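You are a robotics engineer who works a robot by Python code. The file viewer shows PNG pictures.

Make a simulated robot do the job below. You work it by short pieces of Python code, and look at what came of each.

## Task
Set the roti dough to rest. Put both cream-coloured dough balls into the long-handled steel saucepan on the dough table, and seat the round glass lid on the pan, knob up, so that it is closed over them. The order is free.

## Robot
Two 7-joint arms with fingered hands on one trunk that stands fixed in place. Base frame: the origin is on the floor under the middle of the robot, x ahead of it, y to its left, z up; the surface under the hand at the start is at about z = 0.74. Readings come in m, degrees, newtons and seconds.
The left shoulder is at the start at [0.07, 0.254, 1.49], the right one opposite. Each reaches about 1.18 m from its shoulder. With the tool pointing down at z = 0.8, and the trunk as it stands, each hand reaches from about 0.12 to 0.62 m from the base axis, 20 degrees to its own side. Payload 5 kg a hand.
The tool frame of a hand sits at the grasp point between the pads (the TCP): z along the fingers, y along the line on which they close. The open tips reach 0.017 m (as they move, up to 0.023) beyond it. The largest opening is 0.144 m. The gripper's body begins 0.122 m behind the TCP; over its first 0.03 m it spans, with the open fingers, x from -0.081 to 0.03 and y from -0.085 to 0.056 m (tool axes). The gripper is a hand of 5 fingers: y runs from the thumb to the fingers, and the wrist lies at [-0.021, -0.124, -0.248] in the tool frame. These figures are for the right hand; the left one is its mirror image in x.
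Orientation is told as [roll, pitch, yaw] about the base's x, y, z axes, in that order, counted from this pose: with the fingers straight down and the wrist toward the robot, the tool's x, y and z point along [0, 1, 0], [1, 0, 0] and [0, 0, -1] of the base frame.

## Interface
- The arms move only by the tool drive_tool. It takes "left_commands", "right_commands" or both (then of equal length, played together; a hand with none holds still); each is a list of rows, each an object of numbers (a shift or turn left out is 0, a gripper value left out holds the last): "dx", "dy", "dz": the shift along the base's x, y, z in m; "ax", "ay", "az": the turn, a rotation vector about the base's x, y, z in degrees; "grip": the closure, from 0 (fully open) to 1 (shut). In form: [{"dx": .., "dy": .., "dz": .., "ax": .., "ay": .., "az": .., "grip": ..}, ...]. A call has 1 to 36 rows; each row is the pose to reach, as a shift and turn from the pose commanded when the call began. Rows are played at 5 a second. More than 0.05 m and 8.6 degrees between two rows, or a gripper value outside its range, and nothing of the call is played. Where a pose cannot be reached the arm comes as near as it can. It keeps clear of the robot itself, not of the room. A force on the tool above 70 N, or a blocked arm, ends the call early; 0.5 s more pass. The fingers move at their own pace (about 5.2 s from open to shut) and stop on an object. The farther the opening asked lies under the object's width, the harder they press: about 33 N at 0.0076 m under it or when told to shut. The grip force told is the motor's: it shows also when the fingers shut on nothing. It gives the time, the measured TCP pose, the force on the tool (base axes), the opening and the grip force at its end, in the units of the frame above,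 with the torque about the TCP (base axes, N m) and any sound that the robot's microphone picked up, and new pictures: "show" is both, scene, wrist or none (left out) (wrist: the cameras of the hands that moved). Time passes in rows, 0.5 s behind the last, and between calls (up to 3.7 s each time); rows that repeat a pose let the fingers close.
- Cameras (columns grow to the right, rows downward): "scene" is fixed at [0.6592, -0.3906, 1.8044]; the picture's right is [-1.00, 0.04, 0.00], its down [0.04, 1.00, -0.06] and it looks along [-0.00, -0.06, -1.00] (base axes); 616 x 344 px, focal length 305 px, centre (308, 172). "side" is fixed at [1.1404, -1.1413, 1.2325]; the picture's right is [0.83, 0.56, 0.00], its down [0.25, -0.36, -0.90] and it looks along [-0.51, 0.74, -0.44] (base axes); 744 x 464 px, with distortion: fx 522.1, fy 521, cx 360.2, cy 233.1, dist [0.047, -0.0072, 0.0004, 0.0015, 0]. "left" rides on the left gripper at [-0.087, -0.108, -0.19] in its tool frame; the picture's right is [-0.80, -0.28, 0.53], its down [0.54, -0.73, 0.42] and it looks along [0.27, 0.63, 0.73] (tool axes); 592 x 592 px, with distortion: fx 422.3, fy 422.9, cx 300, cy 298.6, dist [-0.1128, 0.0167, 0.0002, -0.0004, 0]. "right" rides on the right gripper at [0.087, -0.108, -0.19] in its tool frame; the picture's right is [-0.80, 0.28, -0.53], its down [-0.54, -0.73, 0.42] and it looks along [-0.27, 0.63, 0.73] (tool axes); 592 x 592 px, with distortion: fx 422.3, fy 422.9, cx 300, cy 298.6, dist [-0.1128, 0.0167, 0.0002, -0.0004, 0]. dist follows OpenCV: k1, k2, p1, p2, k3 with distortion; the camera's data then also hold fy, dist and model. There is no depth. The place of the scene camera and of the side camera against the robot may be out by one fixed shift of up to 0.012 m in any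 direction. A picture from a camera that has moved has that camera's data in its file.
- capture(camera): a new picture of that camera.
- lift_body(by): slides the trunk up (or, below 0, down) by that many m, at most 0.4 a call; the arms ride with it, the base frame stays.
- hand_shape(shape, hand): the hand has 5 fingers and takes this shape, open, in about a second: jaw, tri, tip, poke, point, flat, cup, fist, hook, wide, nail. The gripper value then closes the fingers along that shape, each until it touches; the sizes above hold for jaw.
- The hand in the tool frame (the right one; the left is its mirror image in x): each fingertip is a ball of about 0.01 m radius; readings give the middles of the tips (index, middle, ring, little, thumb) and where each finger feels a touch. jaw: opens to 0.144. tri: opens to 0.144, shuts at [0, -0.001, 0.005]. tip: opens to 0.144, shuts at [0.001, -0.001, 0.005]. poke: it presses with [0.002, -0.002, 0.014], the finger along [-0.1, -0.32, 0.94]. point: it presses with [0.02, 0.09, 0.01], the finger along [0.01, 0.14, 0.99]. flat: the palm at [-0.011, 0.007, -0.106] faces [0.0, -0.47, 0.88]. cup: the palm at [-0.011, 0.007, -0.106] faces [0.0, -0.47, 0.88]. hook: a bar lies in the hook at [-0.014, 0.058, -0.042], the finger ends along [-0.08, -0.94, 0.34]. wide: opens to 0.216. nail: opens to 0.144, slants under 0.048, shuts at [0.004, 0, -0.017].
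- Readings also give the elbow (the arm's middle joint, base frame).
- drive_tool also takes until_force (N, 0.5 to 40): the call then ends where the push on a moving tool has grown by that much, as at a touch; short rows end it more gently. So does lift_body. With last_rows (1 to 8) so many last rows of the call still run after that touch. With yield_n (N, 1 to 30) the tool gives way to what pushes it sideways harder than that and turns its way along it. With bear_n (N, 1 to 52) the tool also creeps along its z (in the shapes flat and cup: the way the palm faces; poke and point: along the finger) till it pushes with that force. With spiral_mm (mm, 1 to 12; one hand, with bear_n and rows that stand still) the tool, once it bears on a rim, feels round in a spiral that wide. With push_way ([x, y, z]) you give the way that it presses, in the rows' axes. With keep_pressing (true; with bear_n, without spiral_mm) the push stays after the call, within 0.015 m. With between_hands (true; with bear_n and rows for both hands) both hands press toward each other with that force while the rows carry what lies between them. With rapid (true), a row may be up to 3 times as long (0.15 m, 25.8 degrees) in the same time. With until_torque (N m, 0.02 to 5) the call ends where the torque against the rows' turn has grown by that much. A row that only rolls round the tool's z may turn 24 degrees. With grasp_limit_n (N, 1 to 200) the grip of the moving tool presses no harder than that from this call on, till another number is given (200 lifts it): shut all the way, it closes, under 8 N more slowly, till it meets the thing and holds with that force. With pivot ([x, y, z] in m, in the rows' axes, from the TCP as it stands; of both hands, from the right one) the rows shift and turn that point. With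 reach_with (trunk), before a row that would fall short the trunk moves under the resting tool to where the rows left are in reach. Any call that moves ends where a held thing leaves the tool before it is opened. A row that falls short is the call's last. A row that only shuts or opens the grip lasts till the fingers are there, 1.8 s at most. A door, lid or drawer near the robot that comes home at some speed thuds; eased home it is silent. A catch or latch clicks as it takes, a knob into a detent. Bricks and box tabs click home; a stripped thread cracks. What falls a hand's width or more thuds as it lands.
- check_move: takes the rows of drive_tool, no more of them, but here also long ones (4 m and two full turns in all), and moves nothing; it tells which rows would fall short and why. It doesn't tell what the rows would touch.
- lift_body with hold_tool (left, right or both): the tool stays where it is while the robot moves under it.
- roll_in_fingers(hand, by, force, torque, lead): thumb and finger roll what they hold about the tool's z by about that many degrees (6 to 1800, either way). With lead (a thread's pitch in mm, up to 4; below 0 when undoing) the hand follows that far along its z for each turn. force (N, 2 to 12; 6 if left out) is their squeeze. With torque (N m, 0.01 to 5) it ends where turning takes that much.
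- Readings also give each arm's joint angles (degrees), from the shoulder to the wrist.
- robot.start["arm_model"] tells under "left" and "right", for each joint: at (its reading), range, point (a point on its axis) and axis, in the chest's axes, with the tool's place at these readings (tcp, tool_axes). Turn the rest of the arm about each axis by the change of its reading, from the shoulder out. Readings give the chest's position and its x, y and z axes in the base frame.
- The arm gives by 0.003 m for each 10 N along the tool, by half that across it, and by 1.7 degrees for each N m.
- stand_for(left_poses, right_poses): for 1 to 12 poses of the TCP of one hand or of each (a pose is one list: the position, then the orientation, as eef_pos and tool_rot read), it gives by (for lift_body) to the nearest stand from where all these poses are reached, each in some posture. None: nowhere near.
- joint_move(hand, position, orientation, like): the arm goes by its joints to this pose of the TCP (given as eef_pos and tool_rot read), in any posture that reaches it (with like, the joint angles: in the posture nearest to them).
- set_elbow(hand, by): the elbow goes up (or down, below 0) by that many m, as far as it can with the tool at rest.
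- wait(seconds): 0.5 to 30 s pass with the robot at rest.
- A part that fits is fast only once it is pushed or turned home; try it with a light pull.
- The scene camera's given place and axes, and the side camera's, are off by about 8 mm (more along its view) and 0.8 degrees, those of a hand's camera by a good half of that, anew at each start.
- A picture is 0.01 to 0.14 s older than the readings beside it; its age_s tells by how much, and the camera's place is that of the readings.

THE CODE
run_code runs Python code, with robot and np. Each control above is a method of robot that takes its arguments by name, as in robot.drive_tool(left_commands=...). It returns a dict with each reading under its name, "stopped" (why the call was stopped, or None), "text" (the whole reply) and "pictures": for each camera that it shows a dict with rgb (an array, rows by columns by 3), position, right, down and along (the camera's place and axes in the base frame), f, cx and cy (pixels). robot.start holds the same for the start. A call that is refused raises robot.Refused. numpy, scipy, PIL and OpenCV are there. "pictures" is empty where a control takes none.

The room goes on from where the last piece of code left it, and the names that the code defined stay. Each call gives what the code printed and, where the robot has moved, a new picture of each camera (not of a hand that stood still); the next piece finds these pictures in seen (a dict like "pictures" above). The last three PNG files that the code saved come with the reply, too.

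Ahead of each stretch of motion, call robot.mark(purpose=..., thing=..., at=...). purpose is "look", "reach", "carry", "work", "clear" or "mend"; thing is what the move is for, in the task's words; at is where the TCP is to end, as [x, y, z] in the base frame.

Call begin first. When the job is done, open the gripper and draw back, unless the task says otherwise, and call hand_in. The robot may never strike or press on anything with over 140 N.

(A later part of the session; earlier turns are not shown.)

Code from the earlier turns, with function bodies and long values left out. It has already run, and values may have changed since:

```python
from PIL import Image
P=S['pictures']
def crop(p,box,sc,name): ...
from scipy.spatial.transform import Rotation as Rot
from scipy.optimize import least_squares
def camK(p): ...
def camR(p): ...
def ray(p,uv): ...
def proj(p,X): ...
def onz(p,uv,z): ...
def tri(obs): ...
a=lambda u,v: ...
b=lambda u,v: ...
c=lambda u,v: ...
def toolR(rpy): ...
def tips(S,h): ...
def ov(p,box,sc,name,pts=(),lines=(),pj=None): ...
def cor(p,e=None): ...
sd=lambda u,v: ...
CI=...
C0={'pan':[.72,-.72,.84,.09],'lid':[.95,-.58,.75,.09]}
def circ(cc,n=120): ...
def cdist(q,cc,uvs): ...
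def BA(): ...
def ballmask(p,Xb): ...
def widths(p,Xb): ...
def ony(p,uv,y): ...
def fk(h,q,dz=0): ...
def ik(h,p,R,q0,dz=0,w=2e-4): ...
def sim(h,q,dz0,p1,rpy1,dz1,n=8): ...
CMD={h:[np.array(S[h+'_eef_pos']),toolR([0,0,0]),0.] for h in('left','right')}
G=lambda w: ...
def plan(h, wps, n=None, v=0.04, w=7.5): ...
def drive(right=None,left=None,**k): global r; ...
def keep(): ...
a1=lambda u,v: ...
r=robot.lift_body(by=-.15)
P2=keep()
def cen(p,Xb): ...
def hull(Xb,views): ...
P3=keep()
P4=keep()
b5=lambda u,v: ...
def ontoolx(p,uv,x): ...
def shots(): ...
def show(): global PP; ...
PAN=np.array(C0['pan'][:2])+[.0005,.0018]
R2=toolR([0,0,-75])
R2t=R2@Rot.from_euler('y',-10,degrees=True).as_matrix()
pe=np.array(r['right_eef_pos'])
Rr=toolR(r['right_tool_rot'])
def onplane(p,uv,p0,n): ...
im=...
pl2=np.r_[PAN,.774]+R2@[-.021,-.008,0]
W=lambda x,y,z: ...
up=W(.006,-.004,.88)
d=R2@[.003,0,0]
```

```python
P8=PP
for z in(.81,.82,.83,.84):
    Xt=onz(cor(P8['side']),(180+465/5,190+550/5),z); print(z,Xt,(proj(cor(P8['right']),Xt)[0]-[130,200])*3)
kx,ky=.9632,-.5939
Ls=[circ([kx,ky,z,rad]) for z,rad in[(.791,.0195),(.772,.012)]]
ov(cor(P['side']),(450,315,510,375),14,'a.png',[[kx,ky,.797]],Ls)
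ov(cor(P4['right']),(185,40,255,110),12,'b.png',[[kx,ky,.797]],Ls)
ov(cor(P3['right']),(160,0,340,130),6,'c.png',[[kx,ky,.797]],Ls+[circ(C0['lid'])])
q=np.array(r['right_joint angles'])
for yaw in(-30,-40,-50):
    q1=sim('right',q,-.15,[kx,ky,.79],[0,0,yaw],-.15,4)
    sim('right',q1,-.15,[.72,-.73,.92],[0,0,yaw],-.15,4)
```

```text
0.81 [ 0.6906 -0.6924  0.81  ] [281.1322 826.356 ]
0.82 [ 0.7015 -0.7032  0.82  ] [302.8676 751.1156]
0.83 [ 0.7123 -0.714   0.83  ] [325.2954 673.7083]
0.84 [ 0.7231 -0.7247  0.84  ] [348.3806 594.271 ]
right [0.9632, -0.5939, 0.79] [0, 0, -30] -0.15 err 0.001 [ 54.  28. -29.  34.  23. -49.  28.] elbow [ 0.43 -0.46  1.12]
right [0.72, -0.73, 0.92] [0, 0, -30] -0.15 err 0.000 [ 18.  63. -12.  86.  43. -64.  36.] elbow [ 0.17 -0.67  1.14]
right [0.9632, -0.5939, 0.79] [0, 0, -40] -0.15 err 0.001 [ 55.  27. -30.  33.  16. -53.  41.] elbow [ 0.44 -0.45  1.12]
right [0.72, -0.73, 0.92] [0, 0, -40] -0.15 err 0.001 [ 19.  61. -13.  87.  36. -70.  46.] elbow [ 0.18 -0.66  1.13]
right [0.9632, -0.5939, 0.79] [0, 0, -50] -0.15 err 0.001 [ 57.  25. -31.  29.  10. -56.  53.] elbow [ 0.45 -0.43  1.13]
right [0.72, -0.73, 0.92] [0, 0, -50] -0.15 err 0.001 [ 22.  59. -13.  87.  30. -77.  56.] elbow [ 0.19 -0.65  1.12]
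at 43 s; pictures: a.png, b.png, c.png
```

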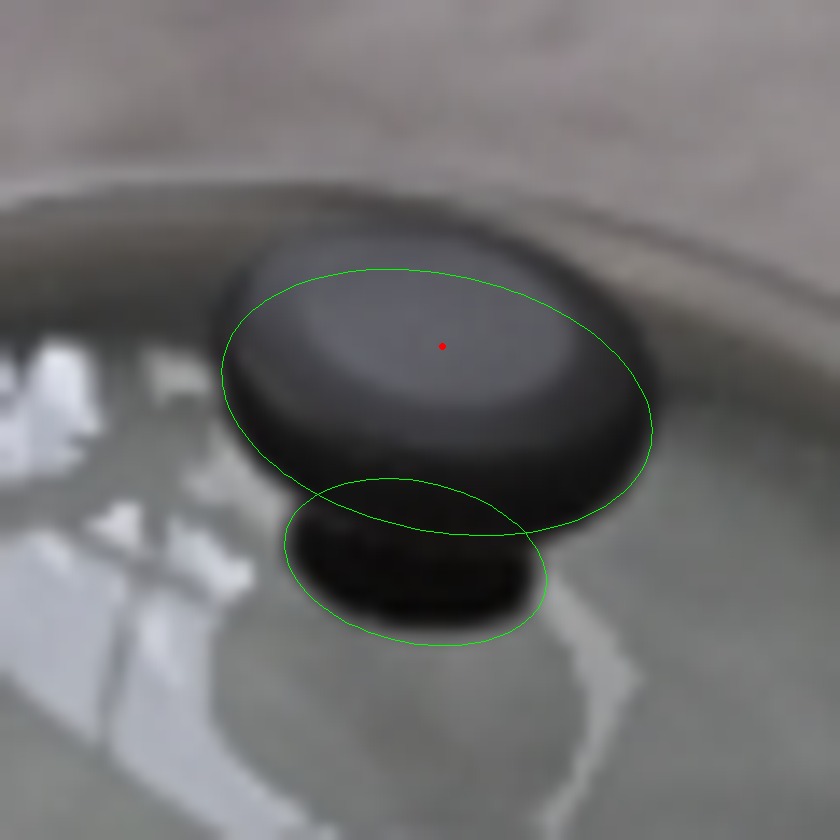

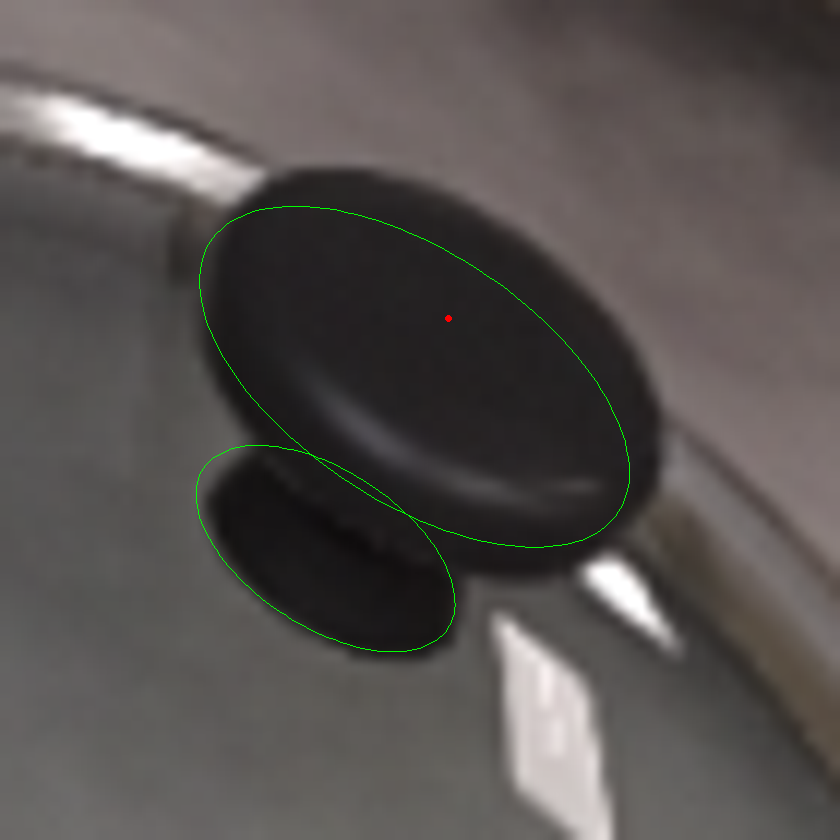

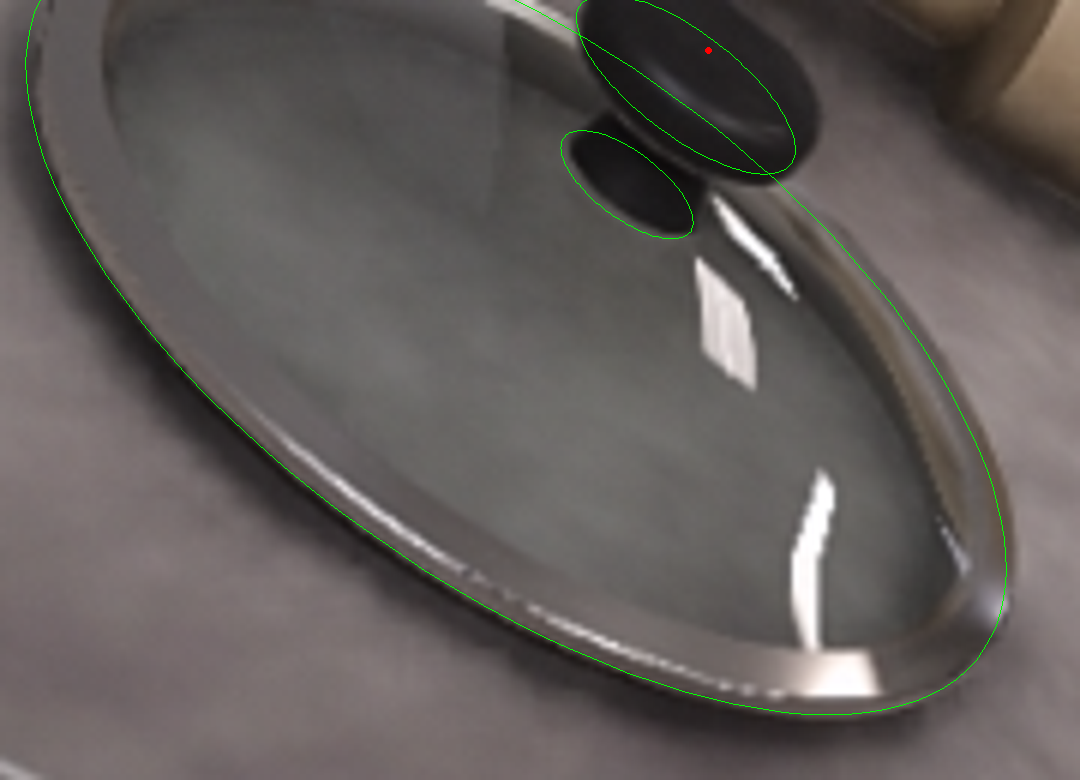

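```python
gk=[.9632,-.5945,.7945]
robot.mark(purpose='reach',thing='glass lid',at=gk)
CMD['right'][0]=np.array(r['right_eef_pos'])
rr=plan('right',[([.86,-.655,.88],[-4,0,-54],None),([.952,-.601,.85],[0,0,-41],G(.076)),([.9632,-.5945,.82],[0,0,-40],G(.072)),(gk,[0,0,-40],G(.064))],v=.03)
ck=robot.check_move(right_commands=rr)['text']; print(len(rr),ck)
if 'every row' in ck:
    drive(rr)
    P9=shots(); T9=tips(r,'right'); pe=np.array(r['right_eef_pos'])
    Lk=[circ([pe[0],pe[1],.793,.02])]
    ov(cor(P9['side']),(410,270,560,420),6,'a.png',list(T9),Lk)
    ov(cor(P9['right']),(100,220,420,560),3,'b.png',list(T9),Lk+[circ(C0['lid'])])
    ov(cor(P9['scene']),(240,45,360,155),8,'c.png',[],[circ(C0['pan'])])
```

```text
14 every row is in reach
right fingertips at the last pose, as now bent (base frame): [[1.012, -0.618, 0.788], [0.997, -0.638, 0.788], [0.932, -0.614, 0.873], [0.92, -0.626, 0.882], [0.919, -0.557, 0.79]]
stopped: None
clock: 46.5
right_eef_pos: [0.9639, -0.5935, 0.7934]
right_tool_rot: [0.0, 0.2, -40.0]
right_wrist_force: [0.3, -1.2, -0.2]
right_moment: [0.0, 0.01, 0.01]
right_width: 0.0619
right_grip_force: 0.0
right_shape: tri
right_fingertips: [[0.012, 0.0408, 0.0065], [-0.0113, 0.0408, 0.0051], [-0.0351, -0.01, -0.0791], [-0.0519, -0.0112, -0.0883], [-0.0008, -0.042, 0.0041]]
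right_joint angles: [53.4, 27.6, -29.3, 36.2, 15.6, -54.9, 42.0]
right_elbow: [0.4283, -0.4543, 1.1155]
right joints allow a turn about the tool's z of: [20.0, -40.0]
trunk travel left (down, up): [-0.439, 0.501]
chest position: [0.0065, -0.0023, 1.342]
chest axes: [[1.0, 0.0001, -0.0051], [-0.0001, 1.0, 0.0019], [0.0051, -0.0019, 1.0]]
at 47 s; pictures: scene, right, side, a.png, b.png, c.png
```

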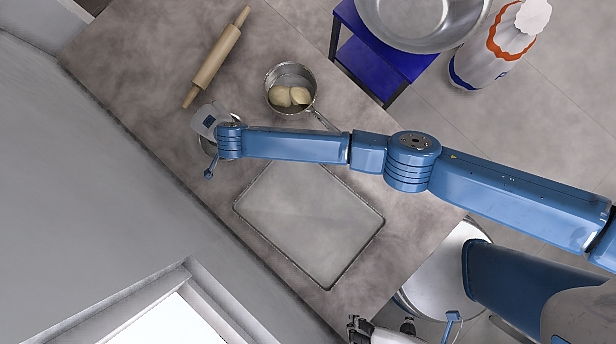

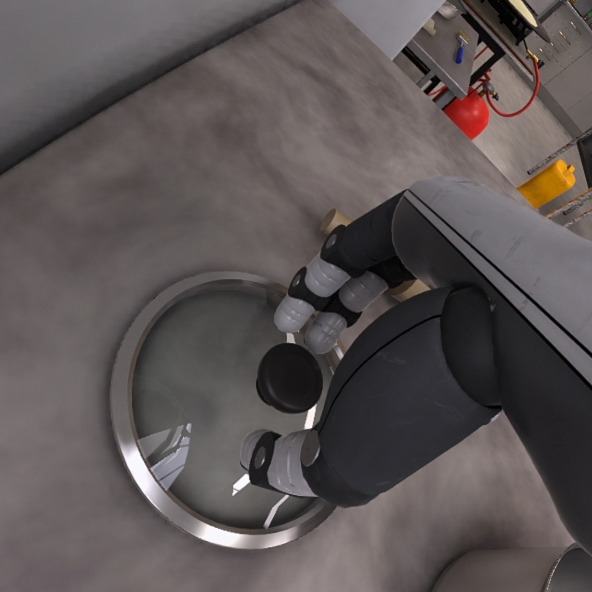

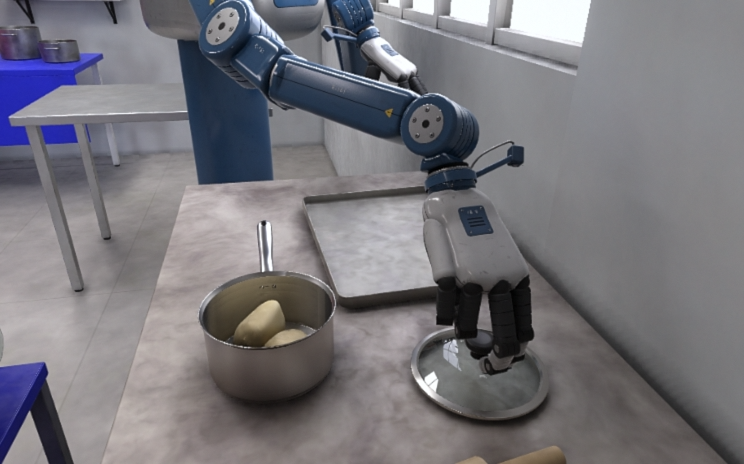

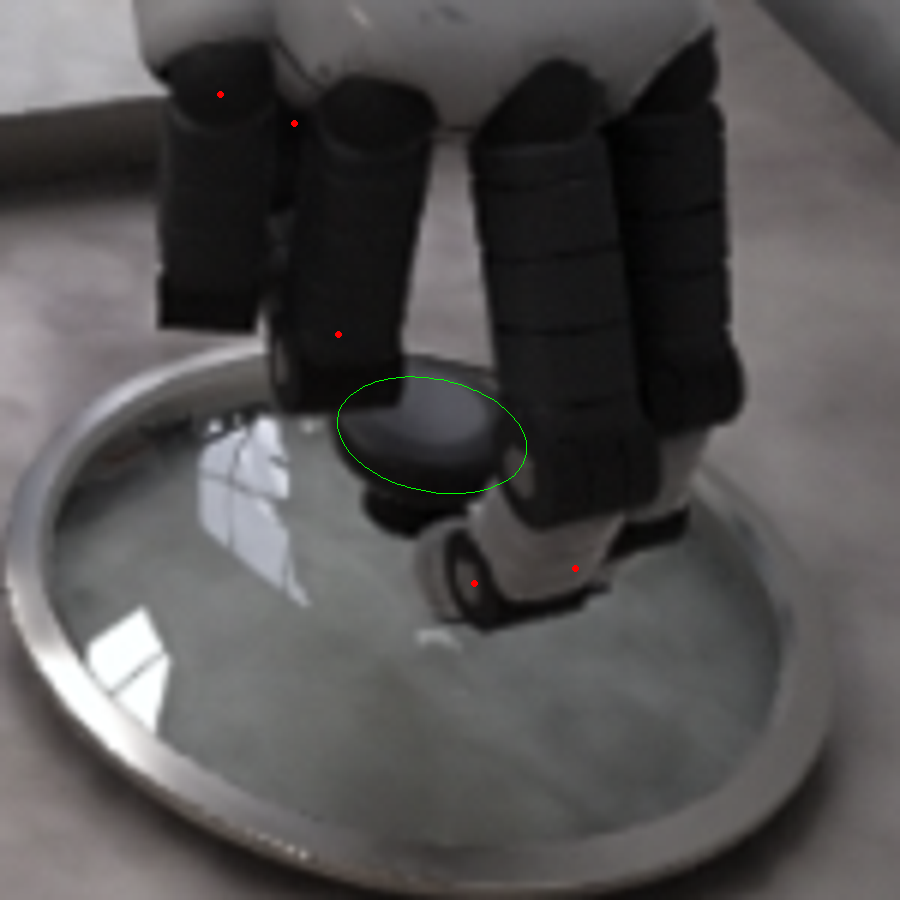

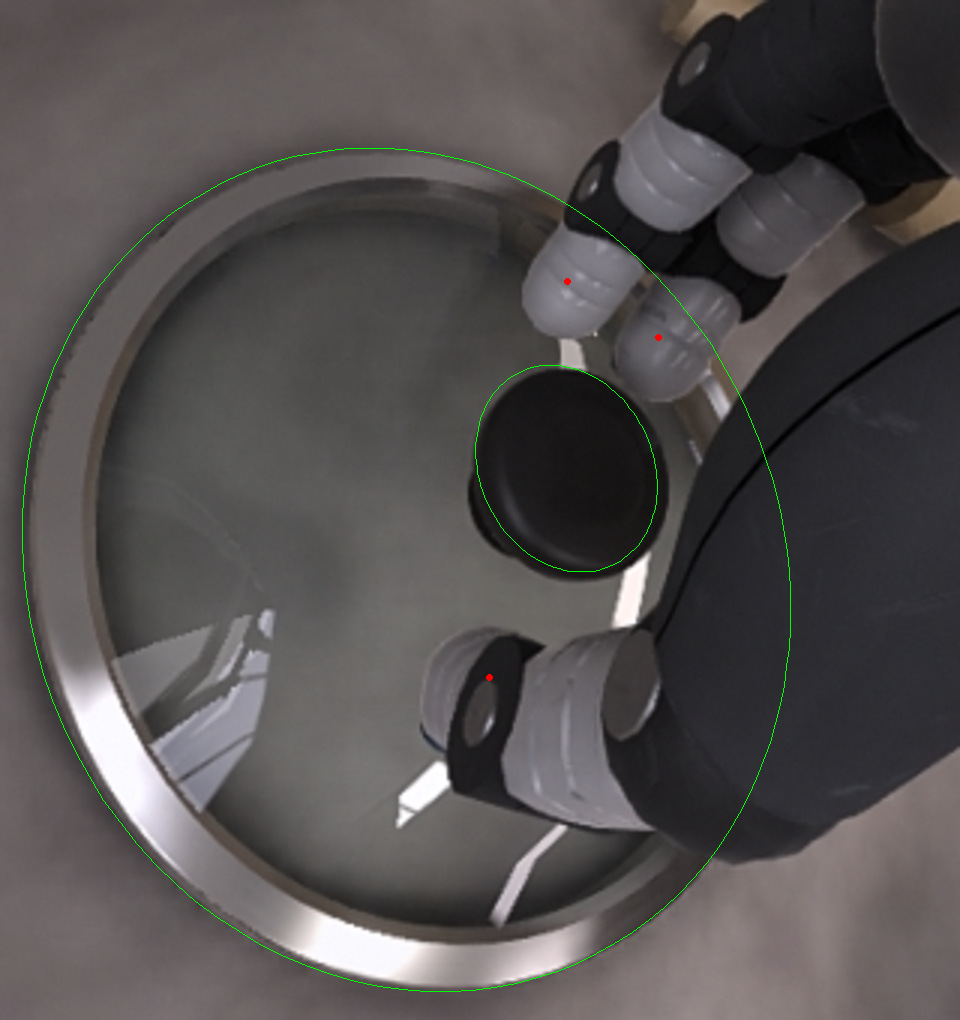

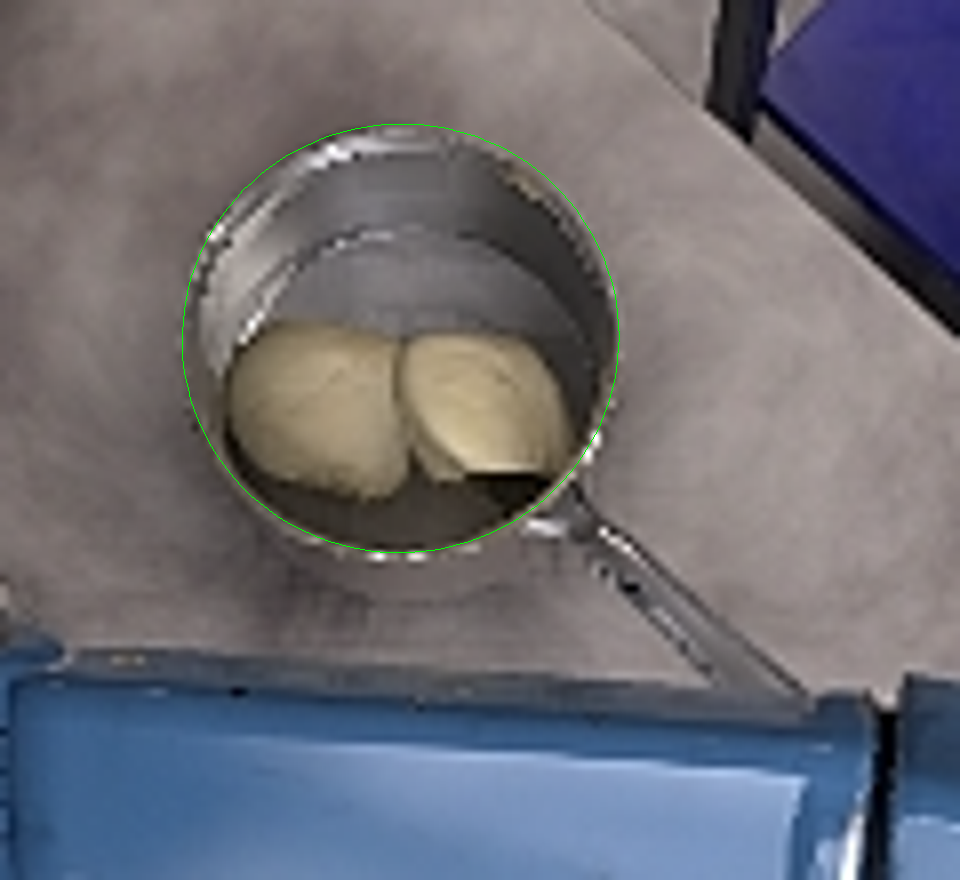

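```python
from scipy.ndimage import map_coordinates, gaussian_filter
def ringimg(p,cx,cy,z=.8326):
    t=np.linspace(0,2*np.pi,240,endpoint=False); rs=np.linspace(.083,.096,14)
    V=np.array([[cx+q*np.cos(u),cy+q*np.sin(u),z] for q in rs for u in t]); uv=proj(cor(p),V)-.5
    g=gaussian_filter(p['rgb'].astype(float).mean(2),.6); A=map_coordinates(g,[uv[:,1],uv[:,0]],order=1).reshape(14,-1)
    A=A-A.mean(0); return A/(A.std(0)+4)
for n,ref in(('side',P2),('scene',P2)):
    A=ringimg(ref[n],*C0['pan'][:2]); best=max(((ringimg(P9[n],C0['pan'][0]+dx,C0['pan'][1]+dy)*A).mean(),dx,dy) for dx in np.arange(-.003,.0041,.0005) for dy in np.arange(0,.0081,.0005)); print(n,np.round(best,4))
    if n=='side': PAN=np.array(C0['pan'][:2])+best[1:]
print(PAN)
drive([dict(grip=G(.02))]*3,grasp_limit_n=16)
rg=r; P10=shots()
if r['right_grip_force']>8:
    robot.mark(purpose='carry',thing='glass lid',at=[float(PAN[0]),float(PAN[1]),.879])
    drive(plan('right',[([.957,-.598,.865],[0,0,-40],None)],v=.018))
    P11=shots(); pe=np.array(r['right_eef_pos'])
    Lk=[circ([pe[0],pe[1],pe[2],.02]),circ([pe[0],pe[1],pe[2]-.0435,.0895])]
    ov(cor(P11['side']),(400,230,570,390),6,'a.png',[],Lk)
    ov(cor(P11['right']),(100,220,420,560),3,'b.png',[],Lk)
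```

```text
side [ 0.6236 -0.0005  0.004 ]
scene [0.3325 0.003  0.006 ]
[ 0.7192 -0.7299]
stopped: None
clock: 49.2
right_eef_pos: [0.9627, -0.5913, 0.7926]
right_tool_rot: [-0.1, 0.1, -40.0]
right_wrist_force: [-0.4, -0.1, 0.1]
right_mean force: [0.04, 0.03, -0.08]
right_moment: [0.0, -0.03, -0.01]
right_width: 0.0331
right_grip_force: 16.3
right_shape: tri
right_fingertips: [[0.0134, 0.0239, 0.0058], [-0.0118, 0.0244, 0.0049], [-0.0351, -0.0059, -0.0927], [-0.0534, -0.0084, -0.0994], [-0.0001, -0.0263, 0.0033]]
right_touch: [[0.0083, 0.0178, 0.0033], [-0.009, 0.018, 0.0027], -, -, [-0.0004, -0.0194, 0.0021]]
right_joint angles: [52.9, 27.8, -29.2, 37.2, 15.5, -55.3, 42.4]
right_elbow: [0.4246, -0.4605, 1.1126]
right joints allow a turn about the tool's z of: [20.0, -40.0]
trunk travel left (down, up): [-0.439, 0.501]
chest position: [0.0068, -0.0026, 1.342]
chest axes: [[1.0, 0.0001, -0.0053], [0.0, 1.0, 0.0021], [0.0053, -0.0021, 1.0]]
stopped: None
clock: 51.3
right_eef_pos: [0.9561, -0.5963, 0.8638]
right_tool_rot: [0.0, 0.2, -40.0]
right_wrist_force: [0.4, 0.9, -3.6]
right_moment: [0.04, -0.02, -0.03]
right_width: 0.0311
right_grip_force: 15.2
right_shape: tri
right_fingertips: [[0.0123, 0.0213, 0.0047], [-0.0118, 0.0244, 0.0049], [-0.0351, -0.0059, -0.0927], [-0.0534, -0.0084, -0.0994], [0.0015, -0.0266, 0.004]]
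right_touch: [[0.0083, 0.0157, 0.0041], [-0.0089, 0.0202, 0.0058], -, -, [0.001, -0.0209, 0.0041]]
right_joint angles: [52.4, 32.2, -29.2, 48.8, 18.1, -64.7, 42.6]
right_elbow: [0.4087, -0.4886, 1.1188]
right joints allow a turn about the tool's z of: [40.0, -60.0]
trunk travel left (down, up): [-0.439, 0.501]
chest position: [0.0068, -0.0027, 1.3415]
chest axes: [[1.0, 0.0, -0.0053], [0.0, 1.0, 0.0022], [0.0053, -0.0022, 1.0]]
at 51 s; pictures: scene, right, side, a.png, b.png
```

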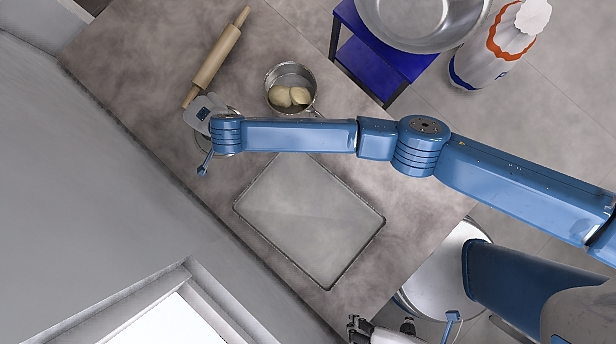

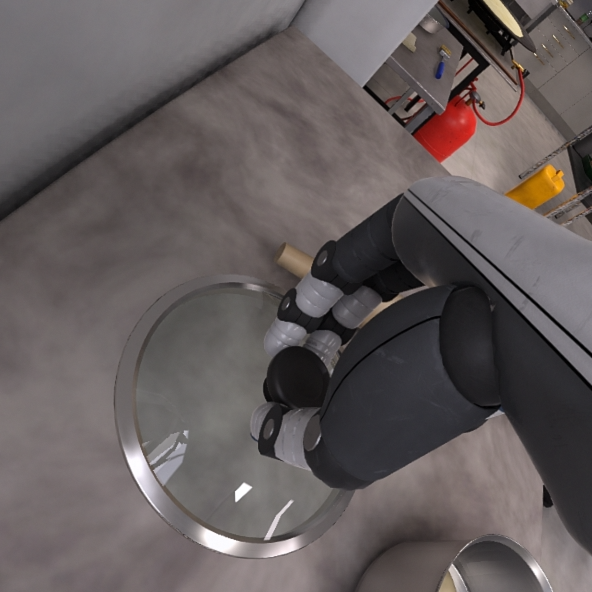

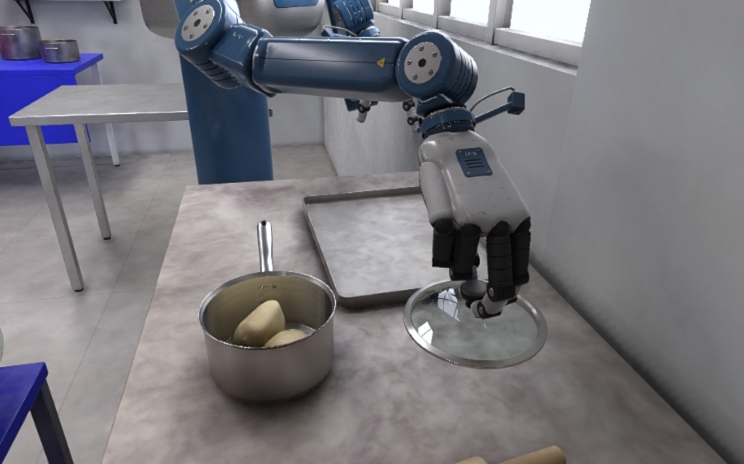

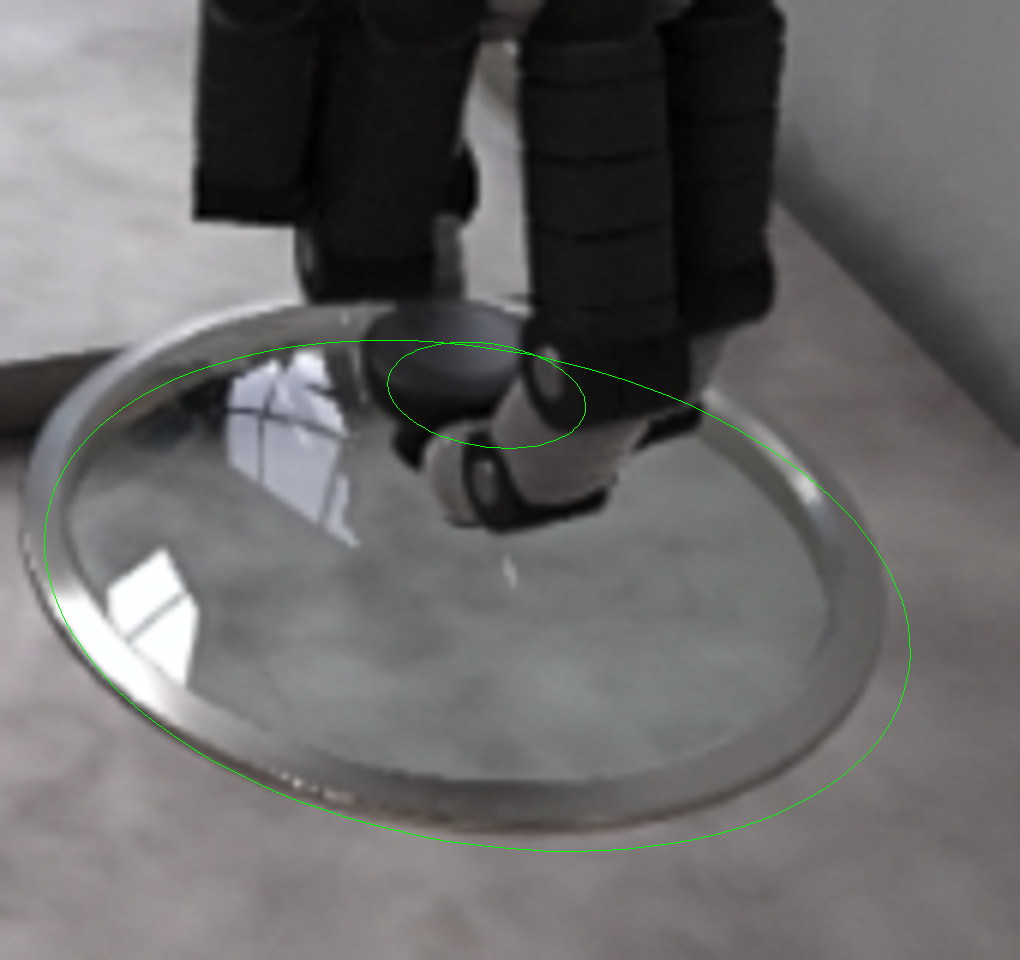

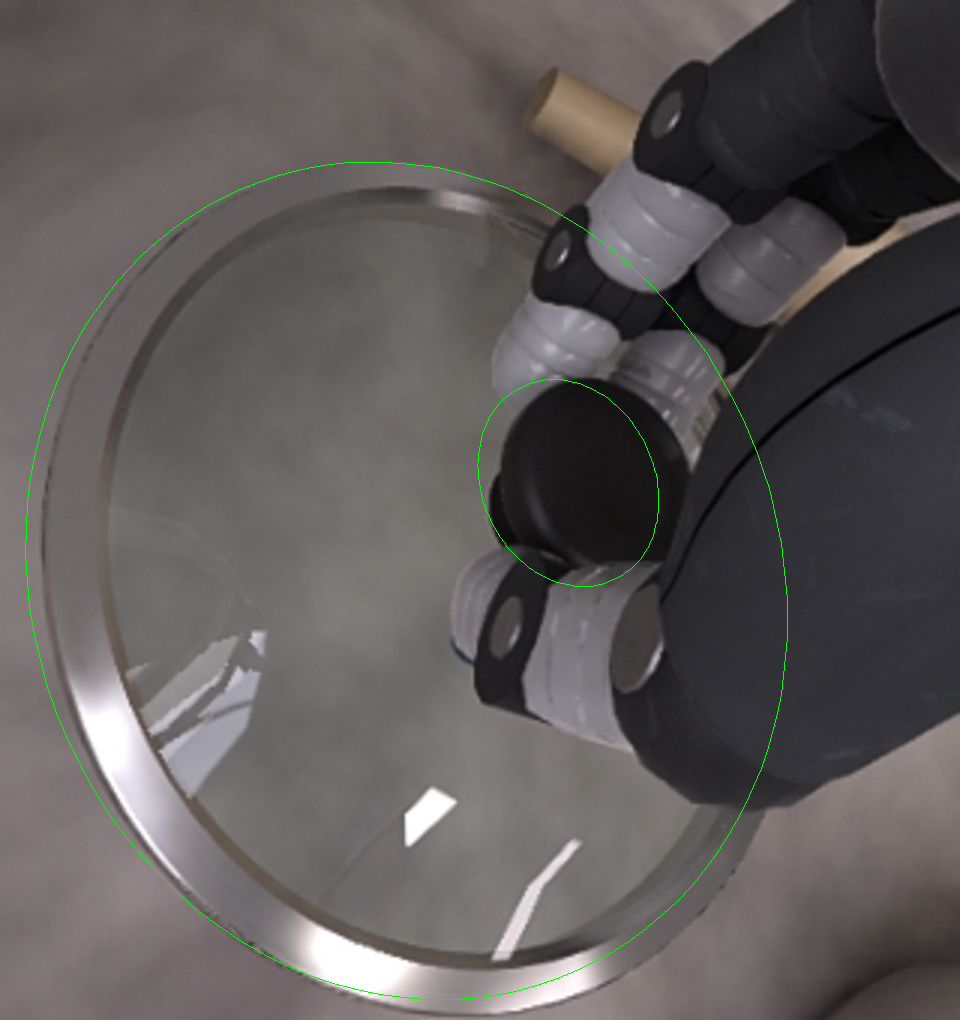

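```python
def tcirc(x,rad,n=160):
    t=np.linspace(0,2*np.pi,n); return x[:3]+np.c_[rad*np.cos(t),rad*np.sin(t),0*t]@Rot.from_rotvec([x[3],x[4],0]).as_matrix().T
def ldist(L,uvs):
    A=L[:-1];B=L[1:]; d=B-A; out=[]
    for uv in np.array(uvs):
        i=np.argmin((((A+B)/2-uv)**2).sum(1)); w=uv-A[i]; out.append((d[i,0]*w[1]-d[i,1]*w[0])/np.linalg.norm(d[i]))
    return np.array(out)
def fitc(obs,x0,rad):
    s=least_squares(lambda x:np.concatenate([ldist(proj(cor(p),tcirc(x,rad)),uv) for p,uv in obs]),x0,x_scale=.01); print(s.x[:3],np.degrees(s.x[3:]),np.sqrt(np.mean(s.fun**2))); return s.x
sp=[(400+u/6,230+v/6) for u,v in[(20,500),(50,410),(130,345),(250,303),(100,680),(230,772),(380,822),(530,835),(700,808),(830,730),(888,615),(850,500),(750,412)]]
wp=[(100+u/3,220+v/3) for u,v in[(380,162),(200,215),(90,345),(42,550),(80,745),(180,895),(320,988),(470,1016),(620,980),(735,875)]]
xl=fitc([(P11['side'],sp),(P11['right'],wp)],np.r_[pe-[0,0,.0435],0,0],.0895)
print('offset',xl[:3]-pe)
xw=fitc([(P11['right'],wp)],xl,.0895)
wp0=[(100+u/3,220+v/3) for u,v in[(370,149),(170,225),(62,380),(30,540),(70,725),(170,870),(300,958),(440,990),(580,955),(690,860)]]
x0=fitc([(P9['right'],wp0)],np.r_[C0['lid'][:3],0,0],.0895)
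x00=fitc([(P9['right'],wp0),CI['lid'][1]],np.r_[C0['lid'][:3],0,0],.0895)
ov(cor(P11['side']),(400,230,570,390),6,'a.png',[],[tcirc(xl,.0895)])
ov(cor(P11['right']),(100,220,420,570),3,'b.png',[],[tcirc(xl,.0895)])
```

```text
[ 0.9524 -0.5964  0.827 ] [2.9694 0.8146] 1.4146902214970942
offset [-0.0037 -0.0001 -0.0368]
[ 0.9531 -0.5966  0.8273] [1.0316 0.2901] 0.5325241071224882
[ 0.9628 -0.5946  0.7477] [ 1.7533 -2.3425] 0.5717904462867692
[ 0.9633 -0.5941  0.7495] [ 1.2104 -0.6876] 1.0046402135918802
at 51 s; pictures: a.png, b.png
```

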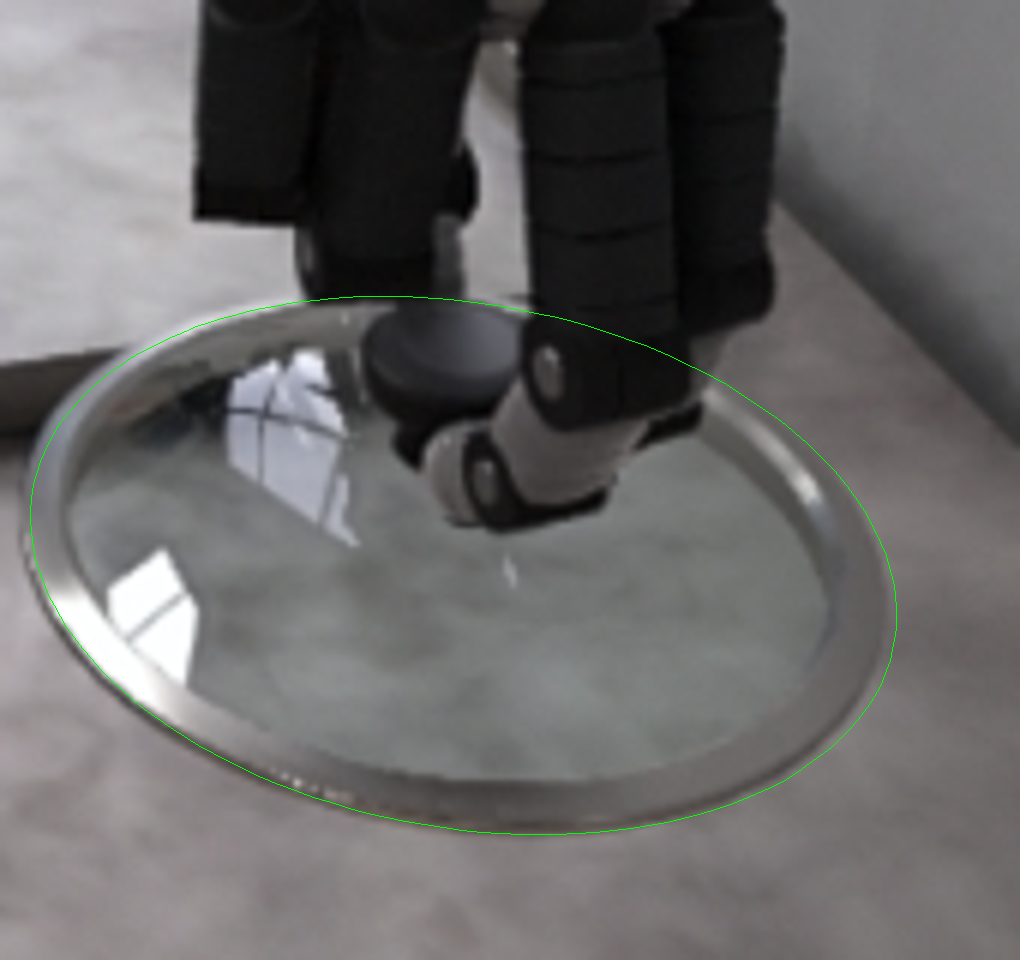

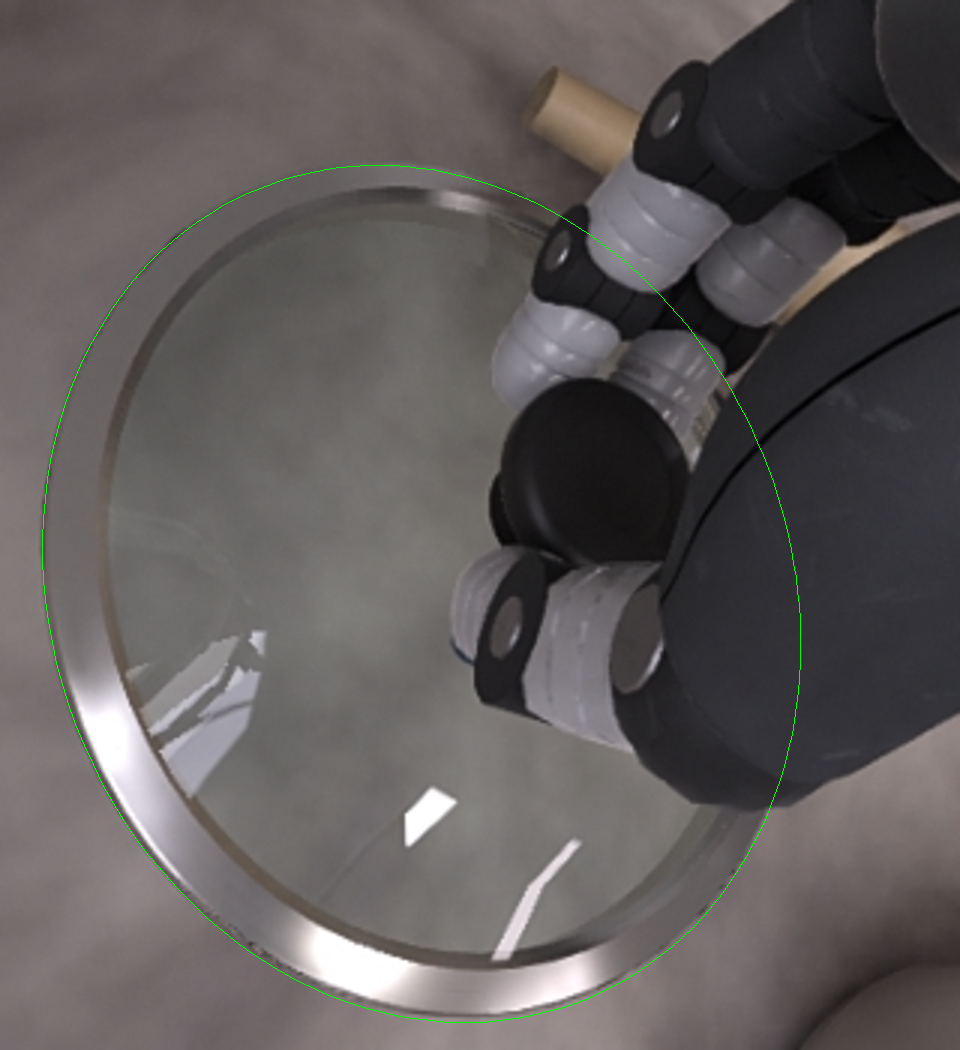

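```python
CMD['right'][0]=np.array(r['right_eef_pos'])
RL=Rot.from_rotvec(np.radians([-1.2,-1.0,0])).as_matrix()@toolR([0,0,-40])
off=Rot.from_rotvec(np.radians([-1.2,-1.0,0])).apply([-.004,-.0005,-.037])
PAN=np.array([.7197,-.7294])
hov=np.r_[PAN,.858]-off; print(hov)
robot.mark(purpose='carry',thing='glass lid',at=(np.r_[PAN,.836]-off).tolist())
drive(plan('right',[([.90,-.628,.908],RL,None),([.76,-.71,.912],RL,None),(hov,RL,None)],v=.028))
P12=shots(); pe=np.array(r['right_eef_pos'])
Lk=[circ(np.r_[PAN,.8326,.0888]),circ(np.r_[pe+off,.0895])]
ov(cor(P12['side']),(185,235,350,365),8,'a.png',[],Lk)
ov(cor(P12['right']),(80,230,400,592),3,'b.png',[],Lk)
ov(cor(P12['side']),(185,235,350,365),8,'c.png')
```

```text
[ 0.7231 -0.7281  0.895 ]
stopped: None
clock: 54.4
right_eef_pos: [0.7217, -0.7284, 0.8945]
right_tool_rot: [-0.2, -1.6, -40.1]
right_wrist_force: [-0.4, -0.1, -3.6]
right_moment: [0.03, -0.03, -0.01]
right_width: 0.0306
right_grip_force: 16.6
right_shape: tri
right_fingertips: [[0.0123, 0.0213, 0.0047], [-0.0118, 0.0259, 0.005], [-0.0351, -0.0059, -0.0927], [-0.0534, -0.0084, -0.0994], [0.0003, -0.0262, 0.0045]]
right_touch: [[0.0077, 0.0174, 0.0037], [-0.0092, 0.0199, 0.0063], -, -, [-0.0002, -0.02, 0.0044]]
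right_joint angles: [17.4, 61.4, -13.9, 87.9, 33.8, -67.3, 49.6]
right_elbow: [0.1719, -0.6639, 1.1317]
right joints allow a turn about the tool's z of: [130.0, -120.0]
trunk travel left (down, up): [-0.439, 0.501]
chest position: [0.0061, -0.0044, 1.34]
chest axes: [[1.0, 0.0001, -0.0039], [0.0, 1.0, 0.0031], [0.0039, -0.0031, 1.0]]
at 54 s; pictures: scene, right, side, a.png, b.png, c.png
```

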